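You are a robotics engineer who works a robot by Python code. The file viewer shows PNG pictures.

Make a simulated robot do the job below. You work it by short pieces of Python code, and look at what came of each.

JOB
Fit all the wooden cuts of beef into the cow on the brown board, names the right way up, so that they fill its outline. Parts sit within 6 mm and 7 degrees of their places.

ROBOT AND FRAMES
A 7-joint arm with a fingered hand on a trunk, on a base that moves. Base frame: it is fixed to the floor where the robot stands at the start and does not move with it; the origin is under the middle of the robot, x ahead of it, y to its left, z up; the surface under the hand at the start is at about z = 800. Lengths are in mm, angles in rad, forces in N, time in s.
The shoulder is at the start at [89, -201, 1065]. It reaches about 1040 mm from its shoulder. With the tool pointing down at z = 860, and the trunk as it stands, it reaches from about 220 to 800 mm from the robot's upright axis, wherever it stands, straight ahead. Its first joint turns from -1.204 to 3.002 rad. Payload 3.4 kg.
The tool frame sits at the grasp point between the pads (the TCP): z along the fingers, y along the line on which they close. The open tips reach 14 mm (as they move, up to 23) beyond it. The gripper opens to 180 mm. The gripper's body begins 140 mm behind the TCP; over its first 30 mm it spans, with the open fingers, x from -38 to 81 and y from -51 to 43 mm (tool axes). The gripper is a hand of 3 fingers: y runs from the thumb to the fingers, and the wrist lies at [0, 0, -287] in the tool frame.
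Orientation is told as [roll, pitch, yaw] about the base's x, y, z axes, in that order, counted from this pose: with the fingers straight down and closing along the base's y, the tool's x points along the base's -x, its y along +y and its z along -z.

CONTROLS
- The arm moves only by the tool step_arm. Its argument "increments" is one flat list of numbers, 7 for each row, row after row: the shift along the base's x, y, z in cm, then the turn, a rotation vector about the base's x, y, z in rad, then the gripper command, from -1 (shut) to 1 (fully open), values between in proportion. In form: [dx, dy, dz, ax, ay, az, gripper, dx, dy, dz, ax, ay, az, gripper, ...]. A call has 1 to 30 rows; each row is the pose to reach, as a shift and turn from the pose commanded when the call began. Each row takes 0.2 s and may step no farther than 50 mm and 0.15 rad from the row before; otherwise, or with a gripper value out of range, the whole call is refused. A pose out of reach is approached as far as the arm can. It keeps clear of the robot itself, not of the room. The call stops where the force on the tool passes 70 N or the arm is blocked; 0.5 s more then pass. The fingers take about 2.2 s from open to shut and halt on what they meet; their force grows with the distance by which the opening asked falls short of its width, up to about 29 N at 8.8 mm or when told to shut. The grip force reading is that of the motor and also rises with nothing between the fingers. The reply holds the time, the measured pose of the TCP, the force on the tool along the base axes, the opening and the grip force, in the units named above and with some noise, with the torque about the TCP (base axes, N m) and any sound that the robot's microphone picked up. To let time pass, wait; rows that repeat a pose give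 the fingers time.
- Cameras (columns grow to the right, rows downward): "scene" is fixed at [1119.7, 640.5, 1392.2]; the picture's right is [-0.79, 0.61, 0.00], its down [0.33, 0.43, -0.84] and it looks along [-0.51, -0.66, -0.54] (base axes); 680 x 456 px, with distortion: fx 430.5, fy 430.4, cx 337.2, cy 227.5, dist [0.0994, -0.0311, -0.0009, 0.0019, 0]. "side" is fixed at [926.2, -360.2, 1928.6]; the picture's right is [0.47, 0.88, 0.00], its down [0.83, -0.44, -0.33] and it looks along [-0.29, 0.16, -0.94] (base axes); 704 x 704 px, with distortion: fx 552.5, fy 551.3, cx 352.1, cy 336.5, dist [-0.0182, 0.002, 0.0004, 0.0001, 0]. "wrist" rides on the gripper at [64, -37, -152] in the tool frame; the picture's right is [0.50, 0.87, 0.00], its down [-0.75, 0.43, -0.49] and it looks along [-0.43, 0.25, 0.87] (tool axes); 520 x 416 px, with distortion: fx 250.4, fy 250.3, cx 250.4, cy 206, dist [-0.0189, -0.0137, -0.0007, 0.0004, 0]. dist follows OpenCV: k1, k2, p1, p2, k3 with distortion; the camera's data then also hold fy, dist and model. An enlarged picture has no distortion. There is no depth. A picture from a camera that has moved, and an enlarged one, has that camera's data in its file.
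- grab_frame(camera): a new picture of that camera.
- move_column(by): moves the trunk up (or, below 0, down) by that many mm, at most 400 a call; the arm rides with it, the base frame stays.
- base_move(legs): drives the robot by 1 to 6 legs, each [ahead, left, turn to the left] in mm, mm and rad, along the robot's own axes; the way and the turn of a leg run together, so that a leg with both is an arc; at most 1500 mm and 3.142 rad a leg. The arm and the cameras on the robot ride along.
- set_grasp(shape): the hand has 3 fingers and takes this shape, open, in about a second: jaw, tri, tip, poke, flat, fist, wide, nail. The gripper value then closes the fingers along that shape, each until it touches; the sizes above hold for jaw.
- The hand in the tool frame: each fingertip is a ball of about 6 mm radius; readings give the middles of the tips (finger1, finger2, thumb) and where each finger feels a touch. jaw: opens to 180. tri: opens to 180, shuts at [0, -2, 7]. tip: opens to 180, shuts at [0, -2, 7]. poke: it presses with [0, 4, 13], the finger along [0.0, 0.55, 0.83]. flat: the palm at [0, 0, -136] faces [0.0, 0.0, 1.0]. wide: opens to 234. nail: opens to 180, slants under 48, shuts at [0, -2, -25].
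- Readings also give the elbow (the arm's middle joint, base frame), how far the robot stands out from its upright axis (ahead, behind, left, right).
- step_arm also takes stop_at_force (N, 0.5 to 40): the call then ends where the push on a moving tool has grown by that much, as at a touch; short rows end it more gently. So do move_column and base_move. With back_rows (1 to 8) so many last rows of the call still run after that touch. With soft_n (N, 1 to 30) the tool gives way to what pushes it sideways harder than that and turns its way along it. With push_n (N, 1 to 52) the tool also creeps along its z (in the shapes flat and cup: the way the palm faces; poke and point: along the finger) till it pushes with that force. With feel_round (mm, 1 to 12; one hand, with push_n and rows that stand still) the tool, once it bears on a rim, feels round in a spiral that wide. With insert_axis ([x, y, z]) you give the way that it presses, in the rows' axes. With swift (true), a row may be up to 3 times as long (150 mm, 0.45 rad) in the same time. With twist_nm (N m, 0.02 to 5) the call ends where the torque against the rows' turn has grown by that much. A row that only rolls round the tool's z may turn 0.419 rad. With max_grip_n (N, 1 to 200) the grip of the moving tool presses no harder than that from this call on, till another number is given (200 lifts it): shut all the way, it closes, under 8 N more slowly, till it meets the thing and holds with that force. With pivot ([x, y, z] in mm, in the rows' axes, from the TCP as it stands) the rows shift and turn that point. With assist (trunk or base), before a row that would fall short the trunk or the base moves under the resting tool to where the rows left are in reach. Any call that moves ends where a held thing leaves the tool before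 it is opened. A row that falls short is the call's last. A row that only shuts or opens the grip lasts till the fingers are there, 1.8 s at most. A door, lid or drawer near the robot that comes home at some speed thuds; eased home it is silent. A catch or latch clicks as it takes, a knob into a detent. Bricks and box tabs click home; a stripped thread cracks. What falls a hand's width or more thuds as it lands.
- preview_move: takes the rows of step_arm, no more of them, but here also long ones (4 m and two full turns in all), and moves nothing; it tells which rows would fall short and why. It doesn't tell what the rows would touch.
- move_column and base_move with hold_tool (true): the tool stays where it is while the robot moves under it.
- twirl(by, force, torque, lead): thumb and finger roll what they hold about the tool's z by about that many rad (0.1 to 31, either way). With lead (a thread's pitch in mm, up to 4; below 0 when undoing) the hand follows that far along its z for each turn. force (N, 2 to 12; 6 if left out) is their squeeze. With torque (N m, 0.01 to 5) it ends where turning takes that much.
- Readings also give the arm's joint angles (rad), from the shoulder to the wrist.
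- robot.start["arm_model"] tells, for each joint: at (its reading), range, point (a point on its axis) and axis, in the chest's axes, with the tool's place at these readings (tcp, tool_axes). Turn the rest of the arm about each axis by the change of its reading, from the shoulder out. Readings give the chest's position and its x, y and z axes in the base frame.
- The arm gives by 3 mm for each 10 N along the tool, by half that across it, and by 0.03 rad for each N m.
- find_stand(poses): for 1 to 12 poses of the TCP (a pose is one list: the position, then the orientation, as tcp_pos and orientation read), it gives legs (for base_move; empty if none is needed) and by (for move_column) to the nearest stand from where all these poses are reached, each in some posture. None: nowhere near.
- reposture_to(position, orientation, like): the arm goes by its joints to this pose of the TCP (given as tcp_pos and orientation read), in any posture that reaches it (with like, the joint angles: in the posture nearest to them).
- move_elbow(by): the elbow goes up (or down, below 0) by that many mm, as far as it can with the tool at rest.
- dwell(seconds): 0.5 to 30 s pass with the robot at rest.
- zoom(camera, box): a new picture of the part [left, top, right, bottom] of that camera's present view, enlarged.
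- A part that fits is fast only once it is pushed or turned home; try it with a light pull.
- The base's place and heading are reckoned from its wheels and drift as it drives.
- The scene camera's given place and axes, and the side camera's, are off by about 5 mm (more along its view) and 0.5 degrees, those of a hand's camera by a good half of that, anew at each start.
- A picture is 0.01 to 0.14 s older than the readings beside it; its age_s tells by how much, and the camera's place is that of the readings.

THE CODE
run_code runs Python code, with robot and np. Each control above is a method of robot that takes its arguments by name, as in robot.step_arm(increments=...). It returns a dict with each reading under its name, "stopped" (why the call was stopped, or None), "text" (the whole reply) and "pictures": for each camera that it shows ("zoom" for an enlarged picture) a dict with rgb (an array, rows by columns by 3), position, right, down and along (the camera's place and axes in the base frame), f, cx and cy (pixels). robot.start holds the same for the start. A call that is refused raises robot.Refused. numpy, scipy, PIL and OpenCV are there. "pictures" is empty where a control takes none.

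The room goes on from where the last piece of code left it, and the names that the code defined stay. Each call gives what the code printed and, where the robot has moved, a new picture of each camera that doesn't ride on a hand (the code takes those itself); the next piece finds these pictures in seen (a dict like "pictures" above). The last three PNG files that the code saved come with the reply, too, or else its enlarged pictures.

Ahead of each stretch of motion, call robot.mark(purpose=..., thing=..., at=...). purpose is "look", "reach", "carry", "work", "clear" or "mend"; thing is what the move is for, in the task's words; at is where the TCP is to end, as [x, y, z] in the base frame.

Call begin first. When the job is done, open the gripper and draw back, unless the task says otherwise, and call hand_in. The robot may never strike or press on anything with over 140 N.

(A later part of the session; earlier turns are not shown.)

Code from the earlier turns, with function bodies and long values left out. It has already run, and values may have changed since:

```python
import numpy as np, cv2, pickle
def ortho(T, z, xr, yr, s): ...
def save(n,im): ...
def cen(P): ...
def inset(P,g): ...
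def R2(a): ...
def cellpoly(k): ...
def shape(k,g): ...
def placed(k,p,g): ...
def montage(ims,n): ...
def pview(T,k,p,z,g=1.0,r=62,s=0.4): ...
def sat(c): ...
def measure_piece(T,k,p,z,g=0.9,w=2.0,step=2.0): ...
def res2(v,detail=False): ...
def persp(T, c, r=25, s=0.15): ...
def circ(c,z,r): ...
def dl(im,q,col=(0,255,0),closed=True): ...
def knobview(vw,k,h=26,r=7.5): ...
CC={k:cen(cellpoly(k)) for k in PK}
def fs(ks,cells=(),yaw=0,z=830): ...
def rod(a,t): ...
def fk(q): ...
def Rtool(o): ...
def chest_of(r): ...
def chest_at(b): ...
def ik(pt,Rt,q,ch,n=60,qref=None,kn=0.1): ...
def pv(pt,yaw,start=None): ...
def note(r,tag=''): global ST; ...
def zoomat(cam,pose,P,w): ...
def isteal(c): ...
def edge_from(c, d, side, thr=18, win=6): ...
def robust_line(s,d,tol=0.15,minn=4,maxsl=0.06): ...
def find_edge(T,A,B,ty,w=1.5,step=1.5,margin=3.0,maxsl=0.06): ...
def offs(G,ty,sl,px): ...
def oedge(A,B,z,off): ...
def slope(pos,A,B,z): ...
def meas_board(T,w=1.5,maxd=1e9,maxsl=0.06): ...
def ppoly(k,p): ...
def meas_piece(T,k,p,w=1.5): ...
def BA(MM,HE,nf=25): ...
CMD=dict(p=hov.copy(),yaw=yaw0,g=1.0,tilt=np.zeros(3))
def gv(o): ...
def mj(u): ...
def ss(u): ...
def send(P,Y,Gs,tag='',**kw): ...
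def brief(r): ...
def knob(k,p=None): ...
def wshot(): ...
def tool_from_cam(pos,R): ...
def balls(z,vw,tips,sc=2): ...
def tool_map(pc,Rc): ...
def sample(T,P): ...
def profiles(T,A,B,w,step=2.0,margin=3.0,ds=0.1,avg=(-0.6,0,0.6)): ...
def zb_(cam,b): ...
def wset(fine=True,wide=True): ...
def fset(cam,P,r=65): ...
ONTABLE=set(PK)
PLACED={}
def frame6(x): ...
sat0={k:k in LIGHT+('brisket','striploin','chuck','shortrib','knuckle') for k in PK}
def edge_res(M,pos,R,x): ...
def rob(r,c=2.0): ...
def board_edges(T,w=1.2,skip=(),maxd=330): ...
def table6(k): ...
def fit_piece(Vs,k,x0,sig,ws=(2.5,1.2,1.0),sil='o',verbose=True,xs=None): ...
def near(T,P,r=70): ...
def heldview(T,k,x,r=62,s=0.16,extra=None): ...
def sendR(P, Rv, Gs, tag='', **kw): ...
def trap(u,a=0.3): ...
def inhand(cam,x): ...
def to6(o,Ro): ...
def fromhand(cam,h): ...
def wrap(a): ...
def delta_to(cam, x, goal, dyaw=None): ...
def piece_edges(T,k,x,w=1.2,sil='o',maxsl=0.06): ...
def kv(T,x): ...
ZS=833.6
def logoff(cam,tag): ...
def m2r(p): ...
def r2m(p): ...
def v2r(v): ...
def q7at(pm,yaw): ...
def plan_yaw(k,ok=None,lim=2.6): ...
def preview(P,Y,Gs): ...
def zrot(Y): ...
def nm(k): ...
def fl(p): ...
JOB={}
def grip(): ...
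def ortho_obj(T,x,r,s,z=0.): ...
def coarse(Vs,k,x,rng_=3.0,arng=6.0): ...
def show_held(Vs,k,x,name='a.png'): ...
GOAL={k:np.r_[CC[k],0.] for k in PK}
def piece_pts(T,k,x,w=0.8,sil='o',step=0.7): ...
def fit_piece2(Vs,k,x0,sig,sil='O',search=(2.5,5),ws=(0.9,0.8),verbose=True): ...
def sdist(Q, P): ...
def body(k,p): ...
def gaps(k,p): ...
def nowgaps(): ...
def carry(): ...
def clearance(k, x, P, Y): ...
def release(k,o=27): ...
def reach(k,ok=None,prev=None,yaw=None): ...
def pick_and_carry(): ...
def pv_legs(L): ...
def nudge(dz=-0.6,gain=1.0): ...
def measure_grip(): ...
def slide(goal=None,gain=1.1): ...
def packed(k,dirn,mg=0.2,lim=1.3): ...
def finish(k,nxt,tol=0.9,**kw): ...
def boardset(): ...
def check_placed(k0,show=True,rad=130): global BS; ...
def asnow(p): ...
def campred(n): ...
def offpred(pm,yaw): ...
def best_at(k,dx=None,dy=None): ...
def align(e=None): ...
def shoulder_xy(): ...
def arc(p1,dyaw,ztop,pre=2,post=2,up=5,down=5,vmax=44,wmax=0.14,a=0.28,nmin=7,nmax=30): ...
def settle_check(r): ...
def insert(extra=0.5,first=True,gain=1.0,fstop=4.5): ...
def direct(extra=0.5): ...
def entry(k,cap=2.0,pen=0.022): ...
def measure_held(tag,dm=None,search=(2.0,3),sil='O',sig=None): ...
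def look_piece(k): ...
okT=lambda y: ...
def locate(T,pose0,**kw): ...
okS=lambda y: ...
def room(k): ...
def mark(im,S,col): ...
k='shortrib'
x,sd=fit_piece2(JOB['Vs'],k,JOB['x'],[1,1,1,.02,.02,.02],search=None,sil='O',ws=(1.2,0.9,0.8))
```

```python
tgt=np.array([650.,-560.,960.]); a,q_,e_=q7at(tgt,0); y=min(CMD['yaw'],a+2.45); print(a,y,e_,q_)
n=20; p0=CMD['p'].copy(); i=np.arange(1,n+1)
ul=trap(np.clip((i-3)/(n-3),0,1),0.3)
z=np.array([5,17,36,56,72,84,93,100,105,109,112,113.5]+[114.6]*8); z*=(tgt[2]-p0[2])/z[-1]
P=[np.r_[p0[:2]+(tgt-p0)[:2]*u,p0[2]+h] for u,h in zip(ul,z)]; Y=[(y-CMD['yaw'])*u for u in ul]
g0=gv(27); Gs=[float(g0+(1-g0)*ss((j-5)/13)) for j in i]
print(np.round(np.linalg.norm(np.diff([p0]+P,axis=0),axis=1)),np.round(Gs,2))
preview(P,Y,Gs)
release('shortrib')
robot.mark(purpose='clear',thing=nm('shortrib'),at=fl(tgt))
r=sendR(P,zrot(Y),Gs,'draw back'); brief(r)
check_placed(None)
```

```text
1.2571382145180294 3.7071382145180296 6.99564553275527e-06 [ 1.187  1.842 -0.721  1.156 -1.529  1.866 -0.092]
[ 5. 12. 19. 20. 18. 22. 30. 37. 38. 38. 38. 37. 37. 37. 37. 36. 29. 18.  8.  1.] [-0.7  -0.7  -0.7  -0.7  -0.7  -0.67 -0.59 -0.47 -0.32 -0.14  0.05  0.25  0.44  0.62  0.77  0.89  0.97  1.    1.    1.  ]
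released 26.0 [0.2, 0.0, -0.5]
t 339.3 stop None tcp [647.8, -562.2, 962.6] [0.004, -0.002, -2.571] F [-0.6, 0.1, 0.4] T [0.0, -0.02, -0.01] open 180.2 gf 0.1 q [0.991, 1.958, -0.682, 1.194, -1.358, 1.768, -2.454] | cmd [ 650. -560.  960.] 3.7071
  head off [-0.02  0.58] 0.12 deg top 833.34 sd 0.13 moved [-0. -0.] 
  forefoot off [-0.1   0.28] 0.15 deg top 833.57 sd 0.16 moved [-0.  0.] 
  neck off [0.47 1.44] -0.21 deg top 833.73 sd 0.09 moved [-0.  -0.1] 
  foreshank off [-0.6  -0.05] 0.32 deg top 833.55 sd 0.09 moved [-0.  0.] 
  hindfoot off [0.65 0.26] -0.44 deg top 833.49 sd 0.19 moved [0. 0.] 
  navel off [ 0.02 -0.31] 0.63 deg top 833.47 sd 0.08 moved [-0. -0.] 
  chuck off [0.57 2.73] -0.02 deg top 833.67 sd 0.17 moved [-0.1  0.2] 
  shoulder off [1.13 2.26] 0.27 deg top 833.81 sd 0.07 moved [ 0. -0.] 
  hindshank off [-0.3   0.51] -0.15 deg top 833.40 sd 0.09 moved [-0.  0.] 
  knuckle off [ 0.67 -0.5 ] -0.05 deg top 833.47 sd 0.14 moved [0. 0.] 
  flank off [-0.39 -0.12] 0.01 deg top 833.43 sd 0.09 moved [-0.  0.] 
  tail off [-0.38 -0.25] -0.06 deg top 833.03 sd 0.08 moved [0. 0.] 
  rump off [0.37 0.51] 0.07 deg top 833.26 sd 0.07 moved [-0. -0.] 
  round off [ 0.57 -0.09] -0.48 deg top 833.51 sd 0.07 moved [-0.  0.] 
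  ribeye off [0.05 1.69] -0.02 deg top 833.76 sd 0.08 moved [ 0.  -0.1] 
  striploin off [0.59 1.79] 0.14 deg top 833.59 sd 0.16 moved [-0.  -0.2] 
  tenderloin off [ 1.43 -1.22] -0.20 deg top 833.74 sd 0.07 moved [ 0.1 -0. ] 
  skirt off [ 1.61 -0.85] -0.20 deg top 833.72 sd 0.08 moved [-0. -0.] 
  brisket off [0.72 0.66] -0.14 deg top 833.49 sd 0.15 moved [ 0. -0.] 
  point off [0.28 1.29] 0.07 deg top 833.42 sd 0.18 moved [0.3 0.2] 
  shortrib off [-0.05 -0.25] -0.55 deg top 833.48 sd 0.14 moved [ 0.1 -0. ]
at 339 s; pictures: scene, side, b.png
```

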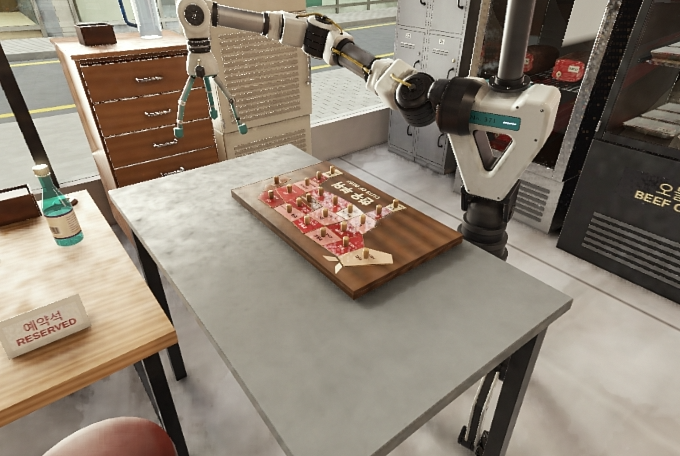

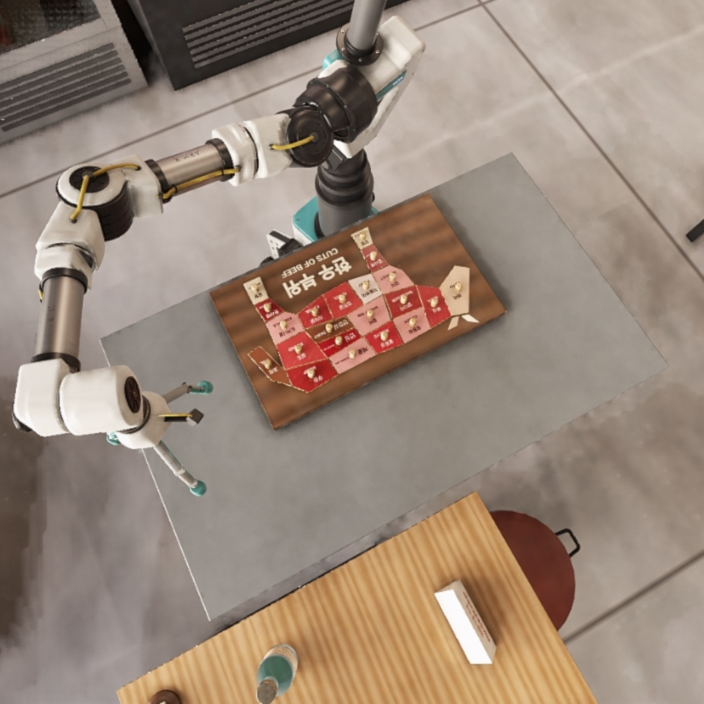

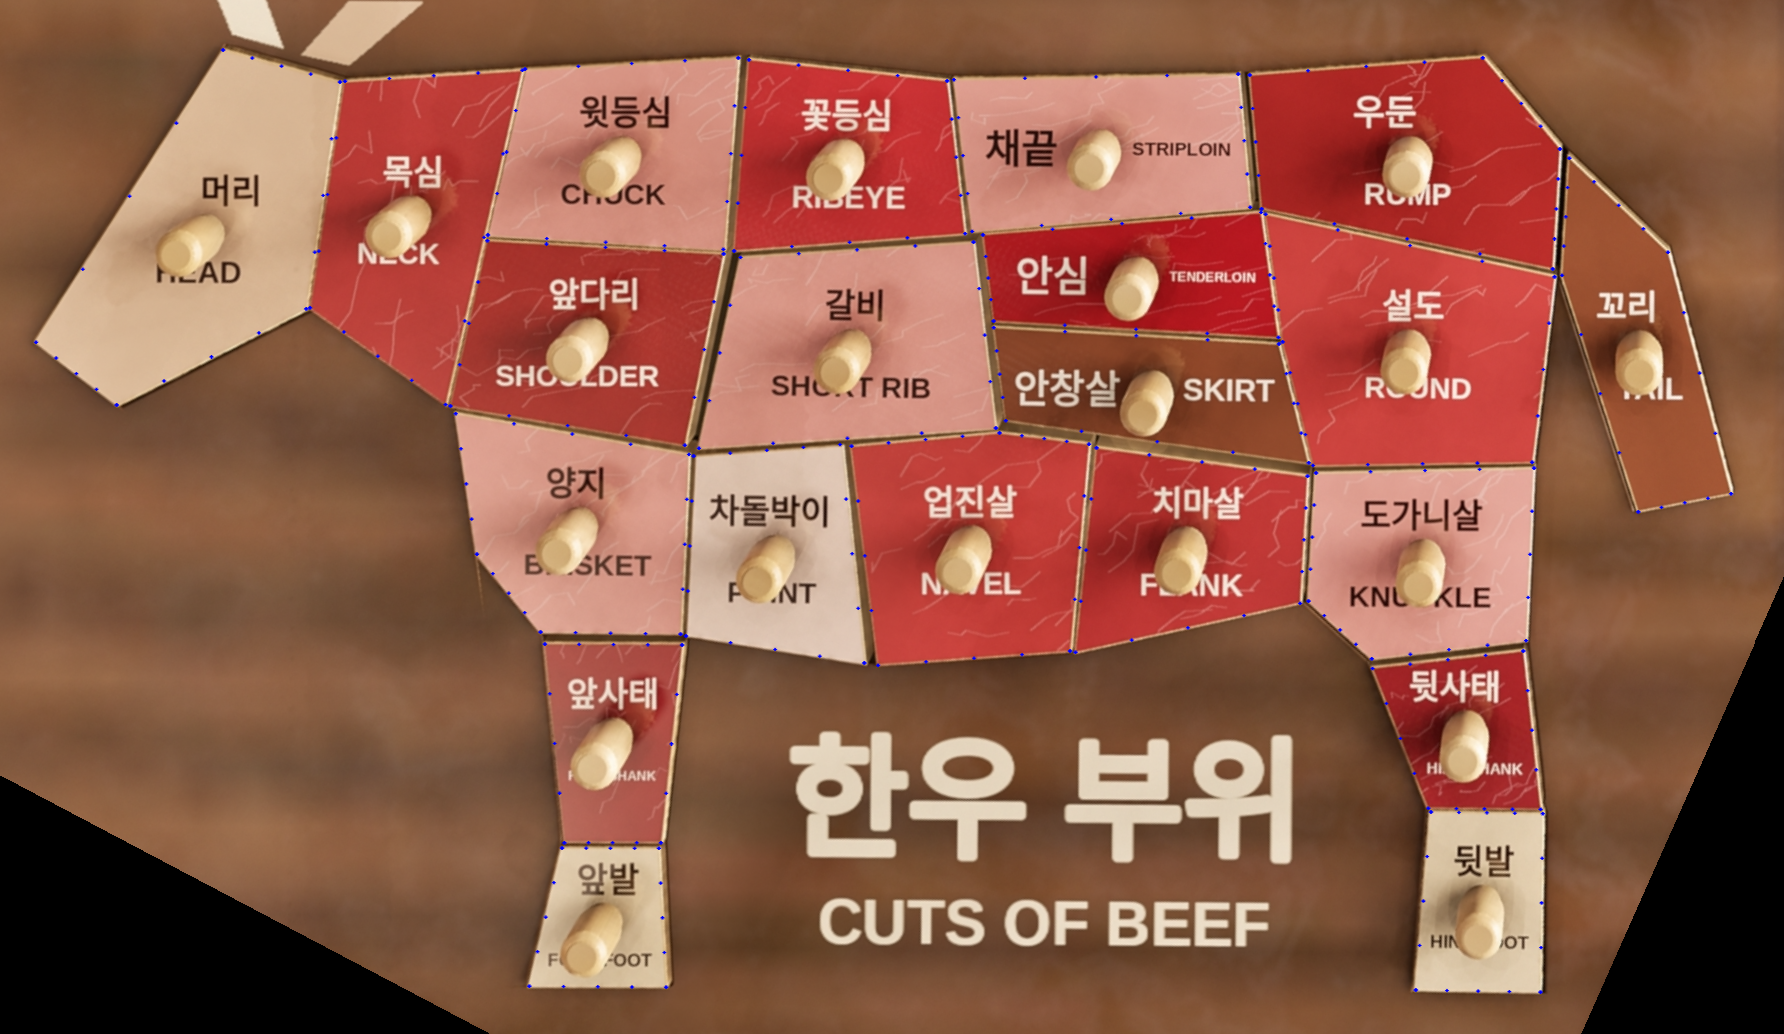

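```python
for k,x0 in PLACED.items():
    x,sd=fit_piece2(BS,k,x0,[1,1,2,.03,.03,.03],sil=None,search=None,verbose=False)
    print('%-10s off %.1f mm  turn %.1f  top %.1f  tilt %s (sd %s)'%(k,np.linalg.norm(x[:2]-CC[k]),np.degrees(x[3]),x[2],np.round(np.degrees(x[4:]),1),np.round(np.degrees(sd[4:]),1)))
print(len(PLACED),ONTABLE)
save('b.png',ortho(BS[1],ZS,(360,670),(-400,135),0.33))
```

```text
head       off 0.5 mm  turn -0.0  top 833.2  tilt [0.1 0.3] (sd [0.3 0.3])
forefoot   off 0.3 mm  turn 0.2  top 833.6  tilt [-0.2  0.1] (sd [0.5 0.4])
neck       off 1.4 mm  turn 0.1  top 833.5  tilt [-1.9  0.8] (sd [0.3 0.2])
foreshank  off 0.7 mm  turn 0.2  top 833.6  tilt [-0.2  1.1] (sd [0.4 0.2])
hindfoot   off 0.5 mm  turn -0.5  top 833.1  tilt [0.2 0.4] (sd [0.9 0.4])
navel      off 0.5 mm  turn 0.9  top 832.6  tilt [-1.1  0.7] (sd [0.2 0.2])
chuck      off 2.9 mm  turn -0.6  top 833.9  tilt [0.4 1.1] (sd [0.3 0.4])
shoulder   off 2.5 mm  turn 0.2  top 833.9  tilt [ 0.1 -0. ] (sd [0.2 0.3])
hindshank  off 0.6 mm  turn -0.1  top 833.1  tilt [0.  0.7] (sd [0.7 0.5])
knuckle    off 0.8 mm  turn -0.0  top 833.4  tilt [-0.1  0.2] (sd [0.2 0.3])
flank      off 0.4 mm  turn 0.3  top 833.4  tilt [-1.8  0.3] (sd [0.2 0.3])
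tail       off 0.6 mm  turn -0.1  top 832.6  tilt [ 0.6 -0.4] (sd [0.5 0.2])
rump       off 0.6 mm  turn 0.6  top 833.2  tilt [-1.3  1.1] (sd [0.2 0.3])
round      off 0.6 mm  turn -0.5  top 833.5  tilt [-0.1  0.3] (sd [0.2 0.2])
ribeye     off 1.8 mm  turn 0.7  top 833.3  tilt [-2.7 -0.6] (sd [0.2 0.3])
striploin  off 2.5 mm  turn -0.1  top 834.1  tilt [0.1 1.2] (sd [0.2 0.5])
tenderloin off 1.6 mm  turn 0.2  top 833.0  tilt [-1.7 -1. ] (sd [0.2 0.5])
skirt      off 1.5 mm  turn 0.3  top 833.1  tilt [-1.7 -0.6] (sd [0.2 0.5])
brisket    off 0.9 mm  turn -0.1  top 833.4  tilt [0.  0.3] (sd [0.3 0.3])
point      off 0.7 mm  turn -0.2  top 832.9  tilt [-0.8  0.7] (sd [0.4 0.4])
shortrib   off 0.3 mm  turn -0.6  top 833.4  tilt [-0.1  0.2] (sd [0.2 0.3])
21 set()
at 339 s; pictures: b.png
```

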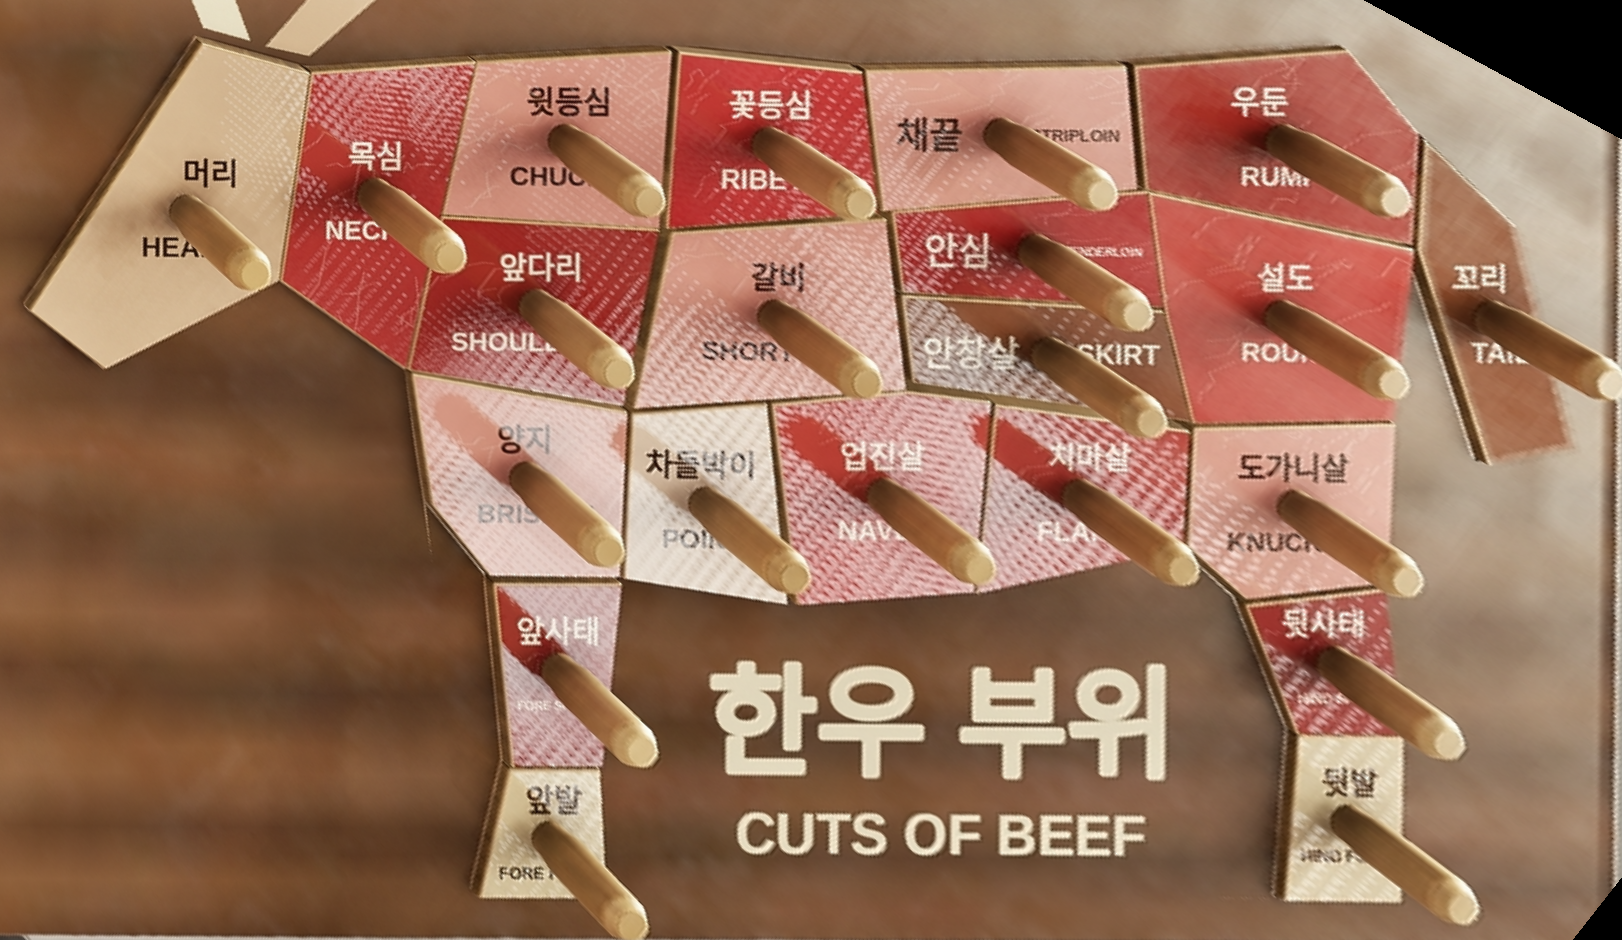

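Request:
hand_in()

```text
Handed in.
```

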